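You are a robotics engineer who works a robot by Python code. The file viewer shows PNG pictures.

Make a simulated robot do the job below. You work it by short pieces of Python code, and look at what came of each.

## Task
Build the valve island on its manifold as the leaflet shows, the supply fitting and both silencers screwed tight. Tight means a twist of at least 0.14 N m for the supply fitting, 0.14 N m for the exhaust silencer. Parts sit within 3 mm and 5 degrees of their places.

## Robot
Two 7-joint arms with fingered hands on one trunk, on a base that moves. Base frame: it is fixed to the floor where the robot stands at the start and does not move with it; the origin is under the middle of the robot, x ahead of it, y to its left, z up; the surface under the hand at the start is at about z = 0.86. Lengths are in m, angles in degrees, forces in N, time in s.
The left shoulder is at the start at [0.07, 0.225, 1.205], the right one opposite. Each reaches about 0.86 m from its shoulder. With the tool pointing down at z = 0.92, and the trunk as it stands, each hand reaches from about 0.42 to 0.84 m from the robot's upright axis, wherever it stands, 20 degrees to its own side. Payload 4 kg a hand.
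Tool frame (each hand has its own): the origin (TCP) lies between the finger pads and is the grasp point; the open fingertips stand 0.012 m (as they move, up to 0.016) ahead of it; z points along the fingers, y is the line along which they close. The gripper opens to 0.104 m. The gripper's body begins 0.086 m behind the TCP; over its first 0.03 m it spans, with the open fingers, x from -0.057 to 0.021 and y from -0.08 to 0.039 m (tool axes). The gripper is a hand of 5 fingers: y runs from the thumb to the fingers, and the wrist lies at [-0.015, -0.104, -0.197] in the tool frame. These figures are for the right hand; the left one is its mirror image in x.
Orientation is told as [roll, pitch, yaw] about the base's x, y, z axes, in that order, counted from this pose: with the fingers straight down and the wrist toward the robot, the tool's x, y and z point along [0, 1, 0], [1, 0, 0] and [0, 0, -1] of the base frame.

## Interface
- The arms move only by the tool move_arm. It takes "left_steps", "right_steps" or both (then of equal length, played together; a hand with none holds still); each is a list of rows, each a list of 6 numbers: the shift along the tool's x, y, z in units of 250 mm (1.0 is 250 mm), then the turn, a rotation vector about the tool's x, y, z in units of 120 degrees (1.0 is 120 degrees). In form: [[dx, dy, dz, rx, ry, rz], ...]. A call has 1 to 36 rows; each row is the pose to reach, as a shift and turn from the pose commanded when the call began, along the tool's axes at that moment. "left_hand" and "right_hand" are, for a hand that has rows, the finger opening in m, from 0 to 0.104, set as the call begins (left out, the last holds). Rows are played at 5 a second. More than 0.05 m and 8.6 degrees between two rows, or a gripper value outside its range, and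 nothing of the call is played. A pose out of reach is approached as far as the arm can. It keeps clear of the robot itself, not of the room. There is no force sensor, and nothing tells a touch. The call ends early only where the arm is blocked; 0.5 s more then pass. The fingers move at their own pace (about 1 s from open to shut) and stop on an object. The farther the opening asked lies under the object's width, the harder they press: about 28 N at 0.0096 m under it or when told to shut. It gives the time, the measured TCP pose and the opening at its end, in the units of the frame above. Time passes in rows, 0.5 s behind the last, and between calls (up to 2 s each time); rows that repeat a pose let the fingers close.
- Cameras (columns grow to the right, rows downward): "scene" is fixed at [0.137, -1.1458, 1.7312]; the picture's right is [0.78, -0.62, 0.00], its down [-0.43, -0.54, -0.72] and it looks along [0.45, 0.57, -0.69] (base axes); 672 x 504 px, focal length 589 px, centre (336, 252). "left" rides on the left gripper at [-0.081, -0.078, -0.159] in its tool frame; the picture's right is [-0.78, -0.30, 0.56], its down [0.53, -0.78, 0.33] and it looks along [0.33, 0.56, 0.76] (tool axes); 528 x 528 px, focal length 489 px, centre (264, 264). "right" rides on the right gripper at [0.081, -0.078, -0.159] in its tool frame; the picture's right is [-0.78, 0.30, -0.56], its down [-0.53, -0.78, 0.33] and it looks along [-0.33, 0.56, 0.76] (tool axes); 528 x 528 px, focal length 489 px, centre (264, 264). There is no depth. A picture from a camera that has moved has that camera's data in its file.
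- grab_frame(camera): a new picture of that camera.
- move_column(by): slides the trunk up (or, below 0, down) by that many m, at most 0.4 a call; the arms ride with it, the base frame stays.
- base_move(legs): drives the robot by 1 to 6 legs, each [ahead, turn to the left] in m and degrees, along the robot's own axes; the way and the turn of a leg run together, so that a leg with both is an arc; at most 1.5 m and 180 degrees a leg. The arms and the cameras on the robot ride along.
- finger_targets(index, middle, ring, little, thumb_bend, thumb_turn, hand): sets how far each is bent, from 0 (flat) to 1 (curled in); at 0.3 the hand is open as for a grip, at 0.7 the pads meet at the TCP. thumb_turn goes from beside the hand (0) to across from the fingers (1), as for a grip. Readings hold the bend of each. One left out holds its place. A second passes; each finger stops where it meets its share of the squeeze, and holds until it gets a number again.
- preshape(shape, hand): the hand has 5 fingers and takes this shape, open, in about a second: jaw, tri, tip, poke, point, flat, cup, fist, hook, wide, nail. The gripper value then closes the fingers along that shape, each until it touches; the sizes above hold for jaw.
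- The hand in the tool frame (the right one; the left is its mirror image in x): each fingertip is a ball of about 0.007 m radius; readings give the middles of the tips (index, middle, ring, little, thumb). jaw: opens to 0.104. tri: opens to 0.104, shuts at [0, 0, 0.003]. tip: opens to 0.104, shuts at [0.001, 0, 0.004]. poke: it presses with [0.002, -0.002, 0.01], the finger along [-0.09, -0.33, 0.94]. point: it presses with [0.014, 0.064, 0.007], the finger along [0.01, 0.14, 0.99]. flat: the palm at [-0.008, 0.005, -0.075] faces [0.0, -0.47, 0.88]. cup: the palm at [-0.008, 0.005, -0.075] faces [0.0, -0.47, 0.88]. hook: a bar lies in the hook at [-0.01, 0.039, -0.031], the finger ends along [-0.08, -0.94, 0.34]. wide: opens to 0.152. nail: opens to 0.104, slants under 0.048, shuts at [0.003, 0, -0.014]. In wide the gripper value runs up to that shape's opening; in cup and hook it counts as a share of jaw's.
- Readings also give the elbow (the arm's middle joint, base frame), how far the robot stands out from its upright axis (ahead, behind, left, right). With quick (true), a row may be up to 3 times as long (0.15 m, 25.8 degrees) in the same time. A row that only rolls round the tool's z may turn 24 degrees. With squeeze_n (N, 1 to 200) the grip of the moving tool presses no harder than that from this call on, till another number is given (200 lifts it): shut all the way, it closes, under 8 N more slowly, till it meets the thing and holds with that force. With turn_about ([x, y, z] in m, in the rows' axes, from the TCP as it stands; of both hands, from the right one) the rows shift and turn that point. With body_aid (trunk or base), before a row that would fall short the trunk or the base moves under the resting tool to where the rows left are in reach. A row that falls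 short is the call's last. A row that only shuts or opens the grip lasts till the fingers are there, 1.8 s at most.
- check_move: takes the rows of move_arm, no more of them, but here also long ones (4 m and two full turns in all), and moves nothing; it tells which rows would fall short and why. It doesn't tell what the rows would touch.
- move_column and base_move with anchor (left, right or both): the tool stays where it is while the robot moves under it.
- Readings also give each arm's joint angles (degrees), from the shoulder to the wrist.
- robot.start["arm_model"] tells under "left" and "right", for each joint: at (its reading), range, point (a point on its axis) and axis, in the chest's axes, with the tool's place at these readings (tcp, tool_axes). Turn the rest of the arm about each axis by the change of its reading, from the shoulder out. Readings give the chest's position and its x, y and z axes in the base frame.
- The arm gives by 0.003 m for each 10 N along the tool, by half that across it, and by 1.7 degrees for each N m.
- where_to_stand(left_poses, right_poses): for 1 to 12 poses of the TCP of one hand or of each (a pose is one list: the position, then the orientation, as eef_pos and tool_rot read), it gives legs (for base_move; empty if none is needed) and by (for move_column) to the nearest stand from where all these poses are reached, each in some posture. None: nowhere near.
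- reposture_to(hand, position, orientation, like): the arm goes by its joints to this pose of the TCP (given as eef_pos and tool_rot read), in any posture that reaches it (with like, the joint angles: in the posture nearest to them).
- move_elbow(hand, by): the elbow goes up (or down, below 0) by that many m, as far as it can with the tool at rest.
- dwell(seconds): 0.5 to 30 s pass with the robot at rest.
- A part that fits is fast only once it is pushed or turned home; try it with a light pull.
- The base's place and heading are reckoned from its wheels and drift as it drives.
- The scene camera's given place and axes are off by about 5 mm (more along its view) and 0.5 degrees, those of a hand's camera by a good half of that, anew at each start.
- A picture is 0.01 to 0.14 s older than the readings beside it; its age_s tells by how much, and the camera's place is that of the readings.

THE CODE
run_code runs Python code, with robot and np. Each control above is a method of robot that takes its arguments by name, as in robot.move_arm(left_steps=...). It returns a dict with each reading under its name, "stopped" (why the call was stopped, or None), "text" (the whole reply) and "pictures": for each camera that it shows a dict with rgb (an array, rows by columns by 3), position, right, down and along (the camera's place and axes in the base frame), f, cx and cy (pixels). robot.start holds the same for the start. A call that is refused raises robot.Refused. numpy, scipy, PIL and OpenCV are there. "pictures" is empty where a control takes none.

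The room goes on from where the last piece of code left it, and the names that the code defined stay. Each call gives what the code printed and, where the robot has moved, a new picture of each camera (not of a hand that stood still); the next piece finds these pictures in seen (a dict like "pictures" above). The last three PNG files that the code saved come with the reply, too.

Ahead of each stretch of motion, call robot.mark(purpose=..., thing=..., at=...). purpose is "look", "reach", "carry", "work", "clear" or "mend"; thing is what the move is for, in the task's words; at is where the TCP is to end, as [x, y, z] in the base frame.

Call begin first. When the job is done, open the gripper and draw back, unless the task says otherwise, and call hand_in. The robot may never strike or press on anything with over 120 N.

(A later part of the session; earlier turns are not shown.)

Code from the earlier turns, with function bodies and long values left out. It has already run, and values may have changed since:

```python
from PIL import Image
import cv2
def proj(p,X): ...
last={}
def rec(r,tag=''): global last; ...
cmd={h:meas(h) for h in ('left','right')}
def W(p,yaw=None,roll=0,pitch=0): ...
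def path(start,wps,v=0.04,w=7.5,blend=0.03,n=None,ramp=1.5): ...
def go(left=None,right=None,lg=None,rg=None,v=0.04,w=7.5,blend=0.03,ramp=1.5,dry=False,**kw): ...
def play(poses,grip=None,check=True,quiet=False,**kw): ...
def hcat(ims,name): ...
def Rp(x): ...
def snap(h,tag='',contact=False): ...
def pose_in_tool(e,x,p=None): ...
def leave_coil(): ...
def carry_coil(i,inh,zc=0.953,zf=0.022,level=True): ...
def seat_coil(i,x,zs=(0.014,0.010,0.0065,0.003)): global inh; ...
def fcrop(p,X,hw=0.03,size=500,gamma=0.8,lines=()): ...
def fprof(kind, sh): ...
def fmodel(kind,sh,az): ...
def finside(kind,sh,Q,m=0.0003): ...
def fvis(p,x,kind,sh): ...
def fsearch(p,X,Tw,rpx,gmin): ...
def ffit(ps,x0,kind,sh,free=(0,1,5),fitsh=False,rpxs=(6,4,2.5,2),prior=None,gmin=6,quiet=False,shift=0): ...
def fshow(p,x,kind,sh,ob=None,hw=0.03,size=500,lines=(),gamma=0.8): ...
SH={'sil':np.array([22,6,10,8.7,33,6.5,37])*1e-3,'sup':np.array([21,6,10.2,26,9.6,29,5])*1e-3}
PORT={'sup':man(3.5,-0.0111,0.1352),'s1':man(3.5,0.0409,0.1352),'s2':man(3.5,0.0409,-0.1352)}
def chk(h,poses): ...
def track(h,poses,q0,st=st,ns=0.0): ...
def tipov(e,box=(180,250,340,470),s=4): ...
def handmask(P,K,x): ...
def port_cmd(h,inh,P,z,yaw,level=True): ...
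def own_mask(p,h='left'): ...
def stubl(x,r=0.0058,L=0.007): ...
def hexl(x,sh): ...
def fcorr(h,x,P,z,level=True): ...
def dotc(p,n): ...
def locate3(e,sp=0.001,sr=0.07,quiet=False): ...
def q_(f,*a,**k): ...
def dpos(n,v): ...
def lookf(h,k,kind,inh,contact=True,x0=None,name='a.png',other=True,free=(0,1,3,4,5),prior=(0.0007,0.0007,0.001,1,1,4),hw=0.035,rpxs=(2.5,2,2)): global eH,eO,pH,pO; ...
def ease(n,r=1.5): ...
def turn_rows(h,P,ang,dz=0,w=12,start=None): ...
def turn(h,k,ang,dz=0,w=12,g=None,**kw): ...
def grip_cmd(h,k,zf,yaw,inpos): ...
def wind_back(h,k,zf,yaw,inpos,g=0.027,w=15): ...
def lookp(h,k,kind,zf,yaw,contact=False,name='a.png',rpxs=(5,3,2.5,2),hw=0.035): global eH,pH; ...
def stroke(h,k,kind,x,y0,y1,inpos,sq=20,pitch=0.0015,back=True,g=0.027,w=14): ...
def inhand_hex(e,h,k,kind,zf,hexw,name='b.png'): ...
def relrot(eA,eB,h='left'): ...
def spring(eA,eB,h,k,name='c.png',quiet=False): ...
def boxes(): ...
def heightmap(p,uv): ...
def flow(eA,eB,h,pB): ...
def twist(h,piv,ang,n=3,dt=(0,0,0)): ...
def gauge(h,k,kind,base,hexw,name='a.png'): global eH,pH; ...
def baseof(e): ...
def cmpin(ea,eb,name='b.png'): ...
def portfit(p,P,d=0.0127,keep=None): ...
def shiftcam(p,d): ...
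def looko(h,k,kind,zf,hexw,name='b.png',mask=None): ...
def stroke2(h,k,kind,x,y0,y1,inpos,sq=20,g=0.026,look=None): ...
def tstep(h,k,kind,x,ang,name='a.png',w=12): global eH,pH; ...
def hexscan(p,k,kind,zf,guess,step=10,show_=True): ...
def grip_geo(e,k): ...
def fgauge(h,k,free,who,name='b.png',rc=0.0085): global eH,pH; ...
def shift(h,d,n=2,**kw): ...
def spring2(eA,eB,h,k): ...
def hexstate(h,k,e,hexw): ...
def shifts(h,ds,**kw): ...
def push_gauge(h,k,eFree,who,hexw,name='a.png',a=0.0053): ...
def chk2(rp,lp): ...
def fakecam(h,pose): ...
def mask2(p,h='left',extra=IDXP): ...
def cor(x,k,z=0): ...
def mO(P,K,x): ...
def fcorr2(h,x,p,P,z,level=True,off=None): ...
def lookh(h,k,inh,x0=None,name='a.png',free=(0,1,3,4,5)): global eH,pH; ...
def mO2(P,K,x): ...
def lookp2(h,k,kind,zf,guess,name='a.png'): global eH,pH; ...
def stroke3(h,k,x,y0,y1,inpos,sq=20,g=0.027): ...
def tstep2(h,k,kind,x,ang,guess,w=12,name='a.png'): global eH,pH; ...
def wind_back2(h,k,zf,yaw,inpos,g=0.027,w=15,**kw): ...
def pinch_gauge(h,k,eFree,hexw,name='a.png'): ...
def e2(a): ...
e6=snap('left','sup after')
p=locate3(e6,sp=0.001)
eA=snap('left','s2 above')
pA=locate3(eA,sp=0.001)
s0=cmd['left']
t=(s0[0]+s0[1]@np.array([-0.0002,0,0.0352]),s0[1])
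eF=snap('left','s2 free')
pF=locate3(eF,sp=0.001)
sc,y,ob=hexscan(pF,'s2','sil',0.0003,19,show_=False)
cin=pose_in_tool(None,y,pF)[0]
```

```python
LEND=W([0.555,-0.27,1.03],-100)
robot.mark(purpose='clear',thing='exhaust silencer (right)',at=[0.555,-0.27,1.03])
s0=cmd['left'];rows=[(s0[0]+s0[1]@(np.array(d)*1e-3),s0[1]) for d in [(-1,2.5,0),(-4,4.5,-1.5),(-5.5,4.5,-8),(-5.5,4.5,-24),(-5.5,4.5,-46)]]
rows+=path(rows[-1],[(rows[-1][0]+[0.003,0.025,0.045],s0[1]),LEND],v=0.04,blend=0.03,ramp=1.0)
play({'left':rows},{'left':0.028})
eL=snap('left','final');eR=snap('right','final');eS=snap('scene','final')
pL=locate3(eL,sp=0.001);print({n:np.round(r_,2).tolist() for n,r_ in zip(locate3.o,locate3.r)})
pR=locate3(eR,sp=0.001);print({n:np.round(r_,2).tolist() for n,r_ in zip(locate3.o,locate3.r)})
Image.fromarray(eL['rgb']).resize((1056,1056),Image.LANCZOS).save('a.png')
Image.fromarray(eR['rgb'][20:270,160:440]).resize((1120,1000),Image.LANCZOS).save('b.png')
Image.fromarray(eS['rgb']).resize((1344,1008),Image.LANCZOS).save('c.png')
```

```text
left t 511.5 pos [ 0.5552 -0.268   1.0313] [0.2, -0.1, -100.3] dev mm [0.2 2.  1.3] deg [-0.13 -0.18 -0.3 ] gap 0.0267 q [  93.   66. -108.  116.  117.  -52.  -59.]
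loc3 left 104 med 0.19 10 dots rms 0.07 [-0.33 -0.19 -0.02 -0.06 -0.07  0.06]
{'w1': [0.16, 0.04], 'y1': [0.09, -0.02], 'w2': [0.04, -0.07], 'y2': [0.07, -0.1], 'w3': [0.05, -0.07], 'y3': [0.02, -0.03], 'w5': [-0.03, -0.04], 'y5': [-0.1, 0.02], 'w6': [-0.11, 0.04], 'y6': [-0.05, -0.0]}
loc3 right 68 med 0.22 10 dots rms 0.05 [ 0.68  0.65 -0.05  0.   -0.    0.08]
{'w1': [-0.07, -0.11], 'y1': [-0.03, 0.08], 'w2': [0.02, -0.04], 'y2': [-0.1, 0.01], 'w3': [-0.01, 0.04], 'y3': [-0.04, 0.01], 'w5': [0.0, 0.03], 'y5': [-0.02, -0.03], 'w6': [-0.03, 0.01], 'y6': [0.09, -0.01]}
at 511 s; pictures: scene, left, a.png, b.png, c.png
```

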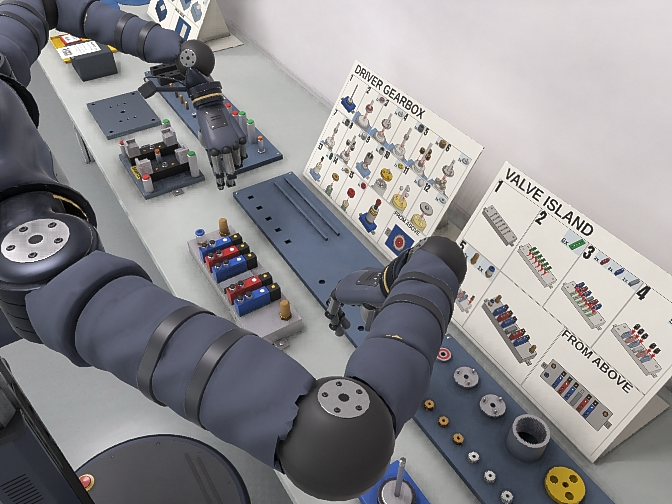

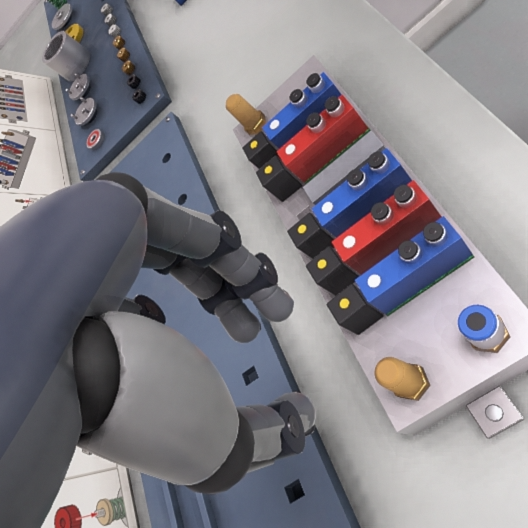

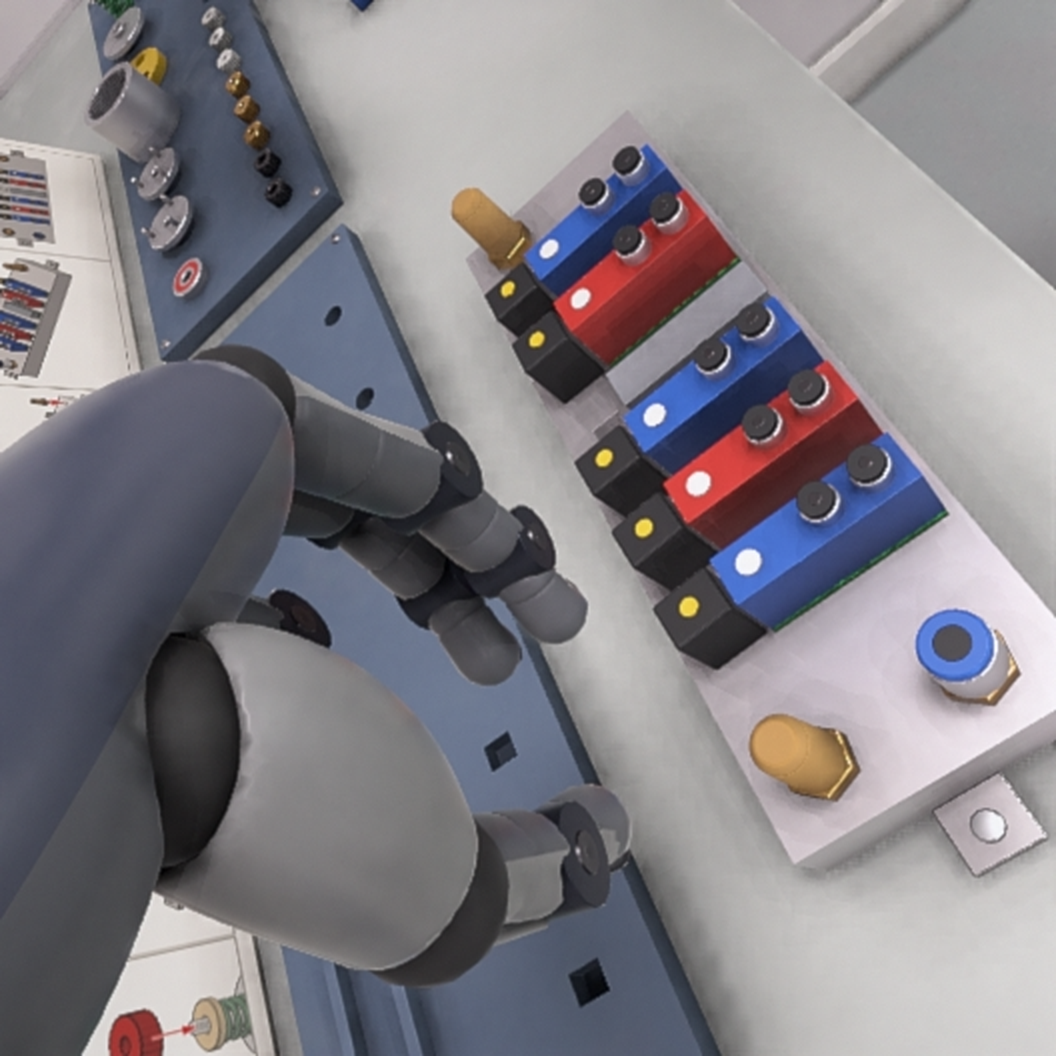

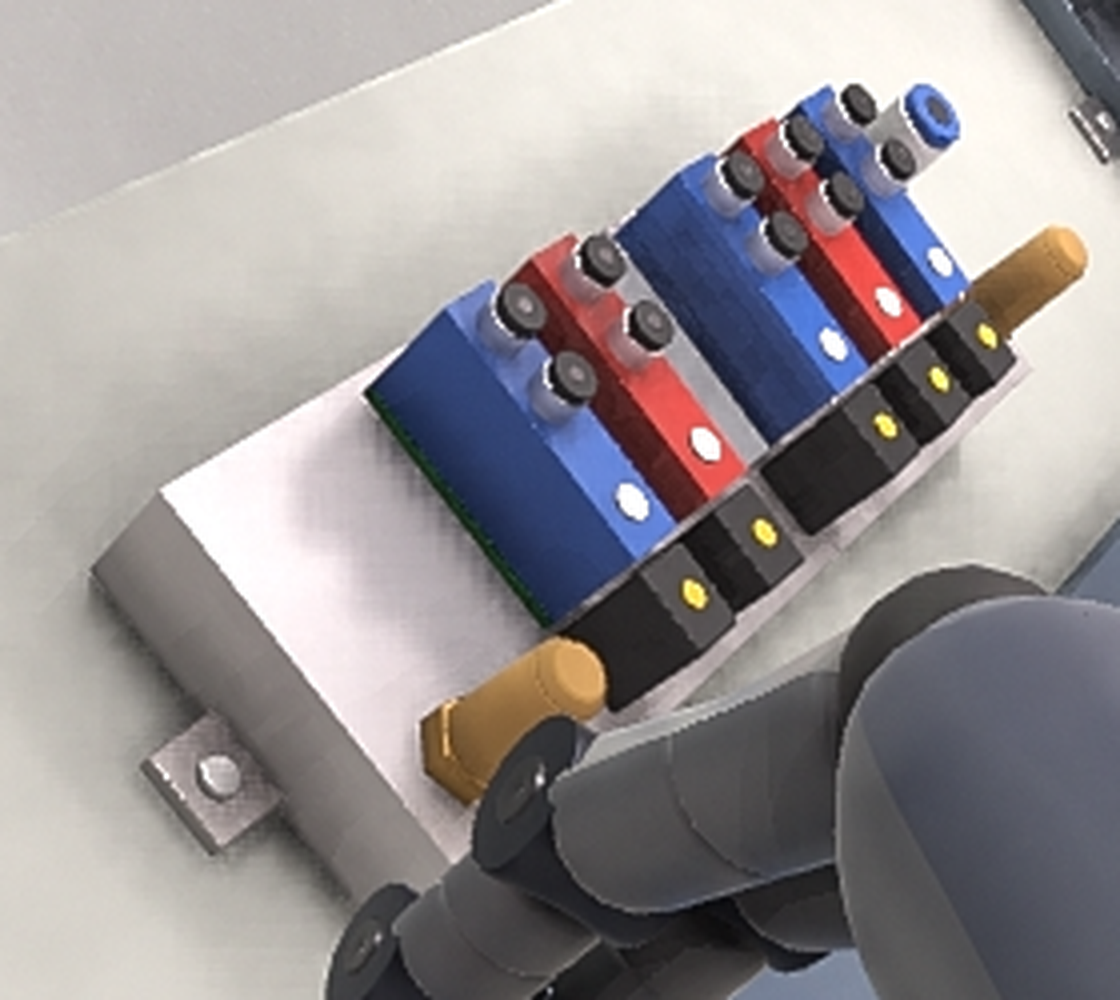

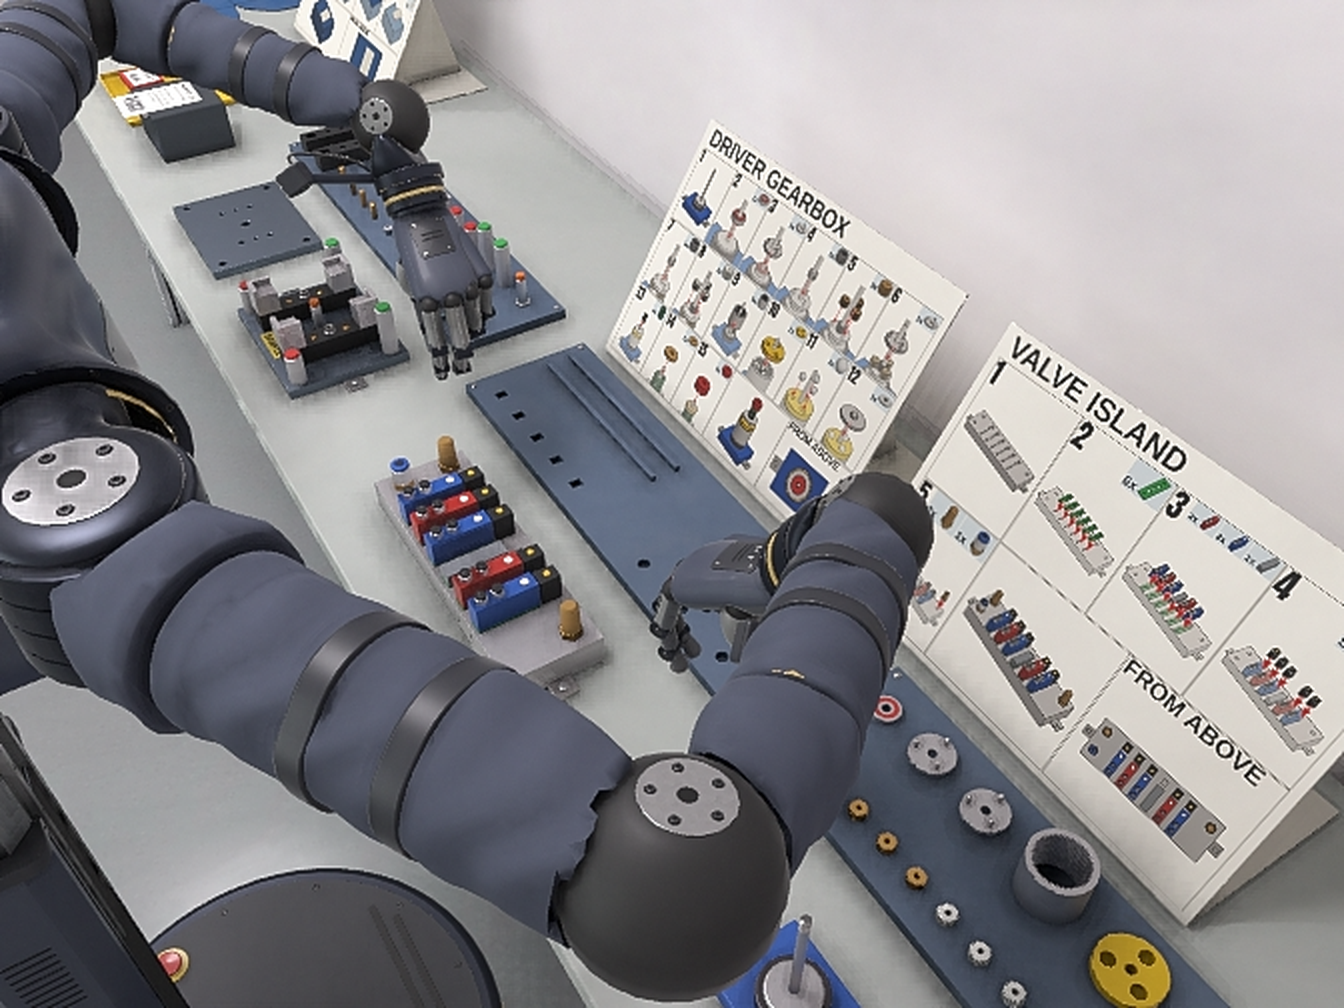

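```python
ims=[]
for k,kind,g in (('sup','sup',13.5),('s1','sil',14.5),('s2','sil',10.3)):
    ps=[dict(pL)] if k!='s2' else [dict(pR)]
    for p in ps: p.pop('fmask',None)
    if k=='s2':
        c=proj(pR,PORT['s2']);ps[0]['fmask']=lambda P,K,x:(proj(pR,P@Rp(x).T+x[:3])@np.array([0.7,0.7])<c@np.array([0.7,0.7])+3)
    y=ffit(ps,np.r_[PORT[k]+[0,0,0.0002],0,0,g],kind,SH[kind],free=(2,5),rpxs=(2,1.5,1.5),quiet=True)
    print(k,'height mm %.2f heading %.1f'%((y[2]-PORT[k][2])*1e3,y[5]))
    ims.append(fshow(ps[0],y,kind,SH[kind],ffit.ob[0],hw=0.03,size=600,lines=hexl(y,SH[kind])[:1]))
hcat(ims,'a.png')
s0_=robot.start['pictures']['scene']['rgb']
hcat([Image.fromarray(s0_).resize((1008,756),Image.LANCZOS),Image.fromarray(eS['rgb']).resize((1008,756),Image.LANCZOS)],'b.png')
hcat([Image.fromarray(eS['rgb'][330:450,520:630]).resize((770,840),Image.LANCZOS),Image.fromarray(eS['rgb'][210:360,175:315]).resize((784,840),Image.LANCZOS)],'c.png')
print(last['left_finger_gap'],last['right_finger_gap'],last['left_eef_pos'],last['right_eef_pos'])
```

```text
sup height mm 0.63 heading 13.8
s1 height mm 1.02 heading 14.7
s2 height mm 0.31 heading 11.9
0.0267 0.033 [0.5552, -0.268, 1.0313] [0.5203, -0.7289, 1.0216]
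at 511 s; pictures: a.png, c.png
```

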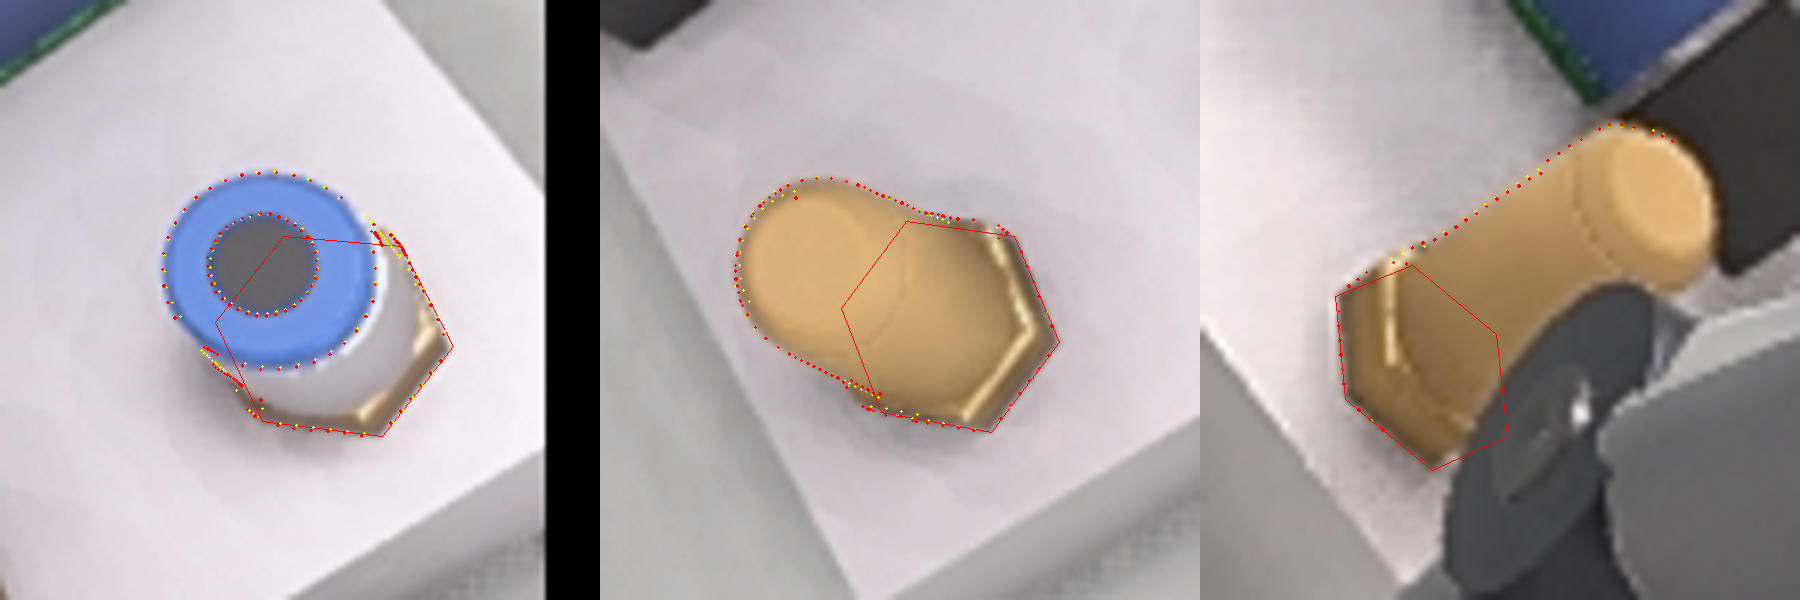

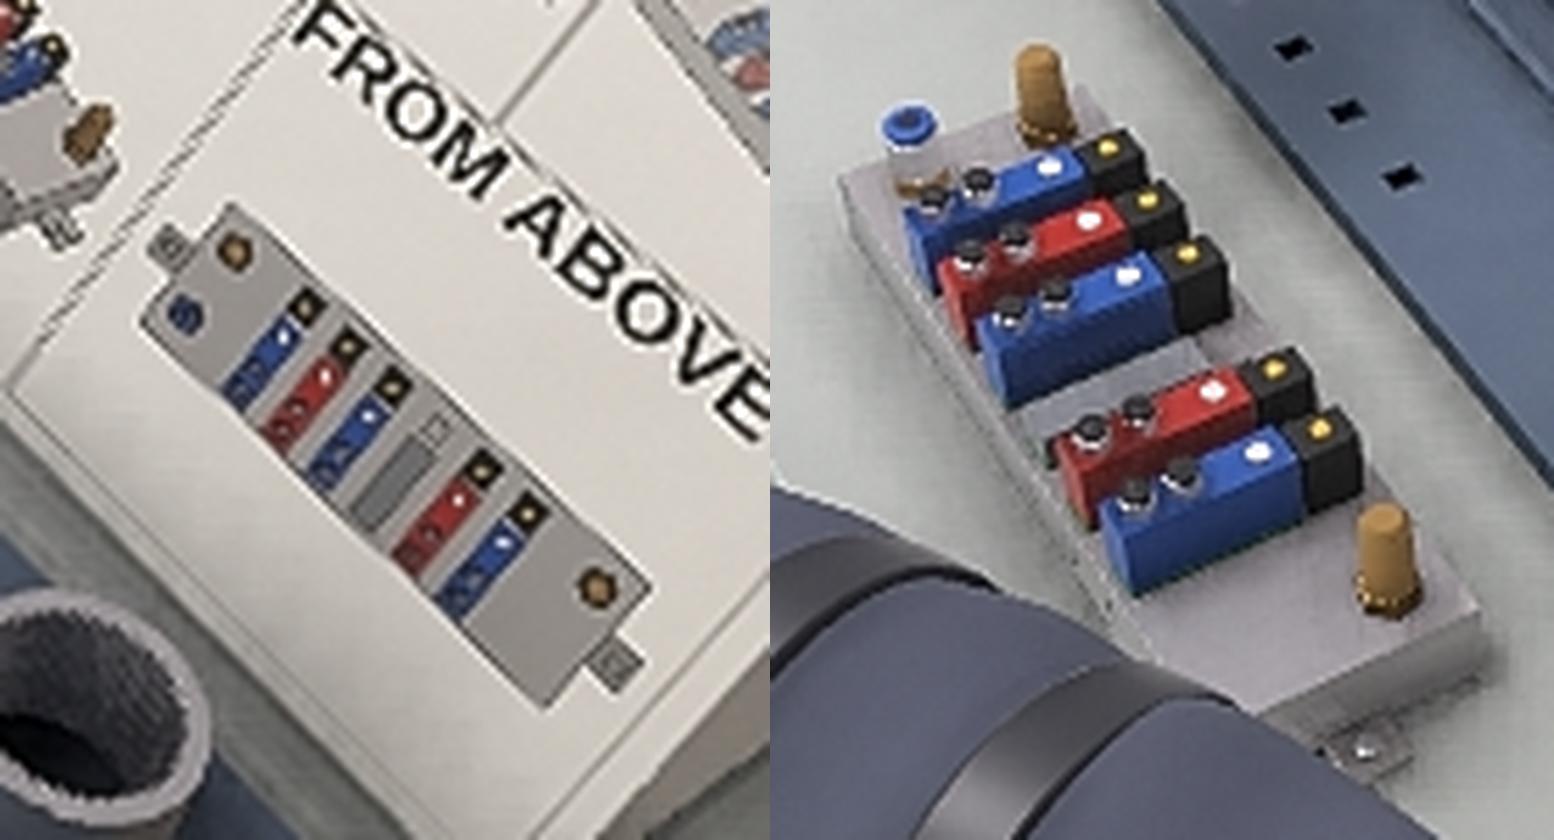

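```python
Image.fromarray(robot.start['pictures']['scene']['rgb']).resize((1344,1008),Image.LANCZOS).save('start.png')
d=np.abs(cv2.GaussianBlur(robot.start['pictures']['scene']['rgb'],(3,3),0).astype(int)-cv2.GaussianBlur(eS['rgb'],(3,3),0).astype(int)).max(2)
im=(eS['rgb']*0.5).astype(np.uint8);im[d>35]=(255,60,60);Image.fromarray(im).resize((1344,1008),Image.NEAREST).save('diff.png')
```

```text
at 511 s; pictures: start.png, diff.png
```

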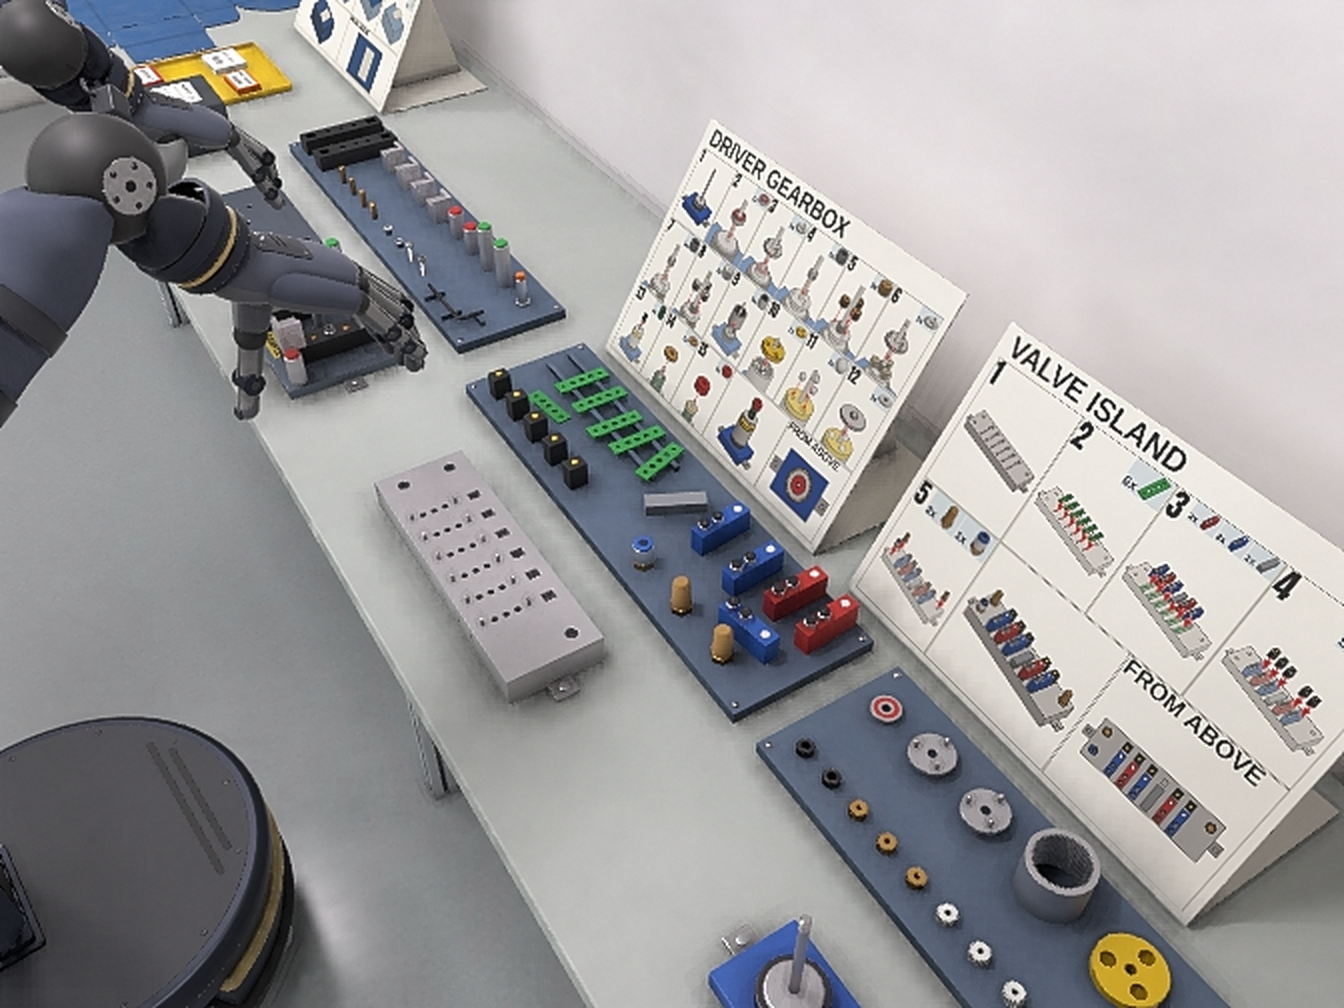

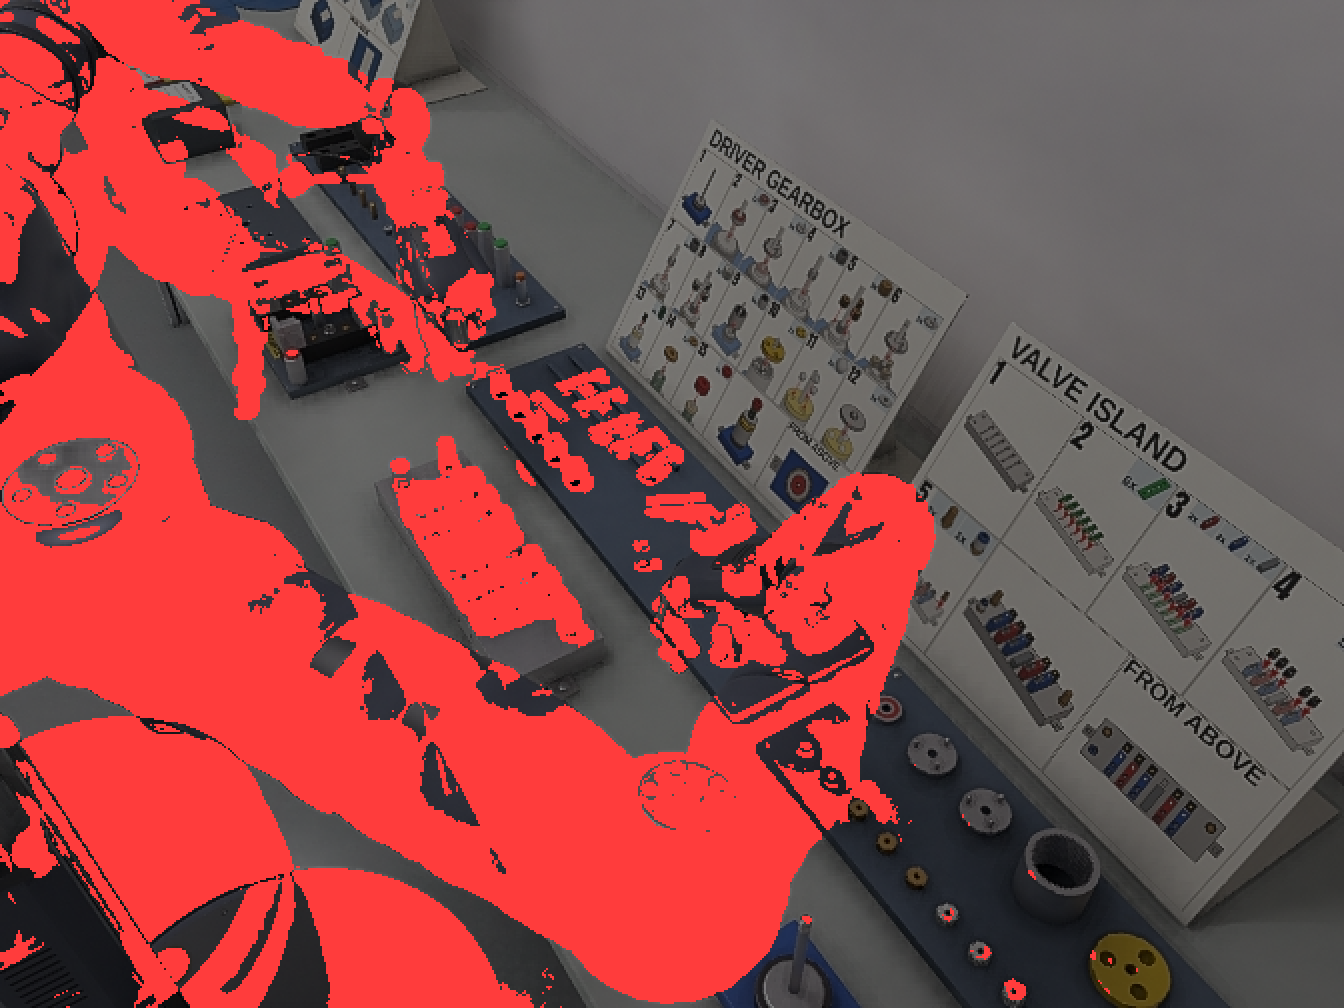

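Request:
hand_in()

```text
Handed in.
```

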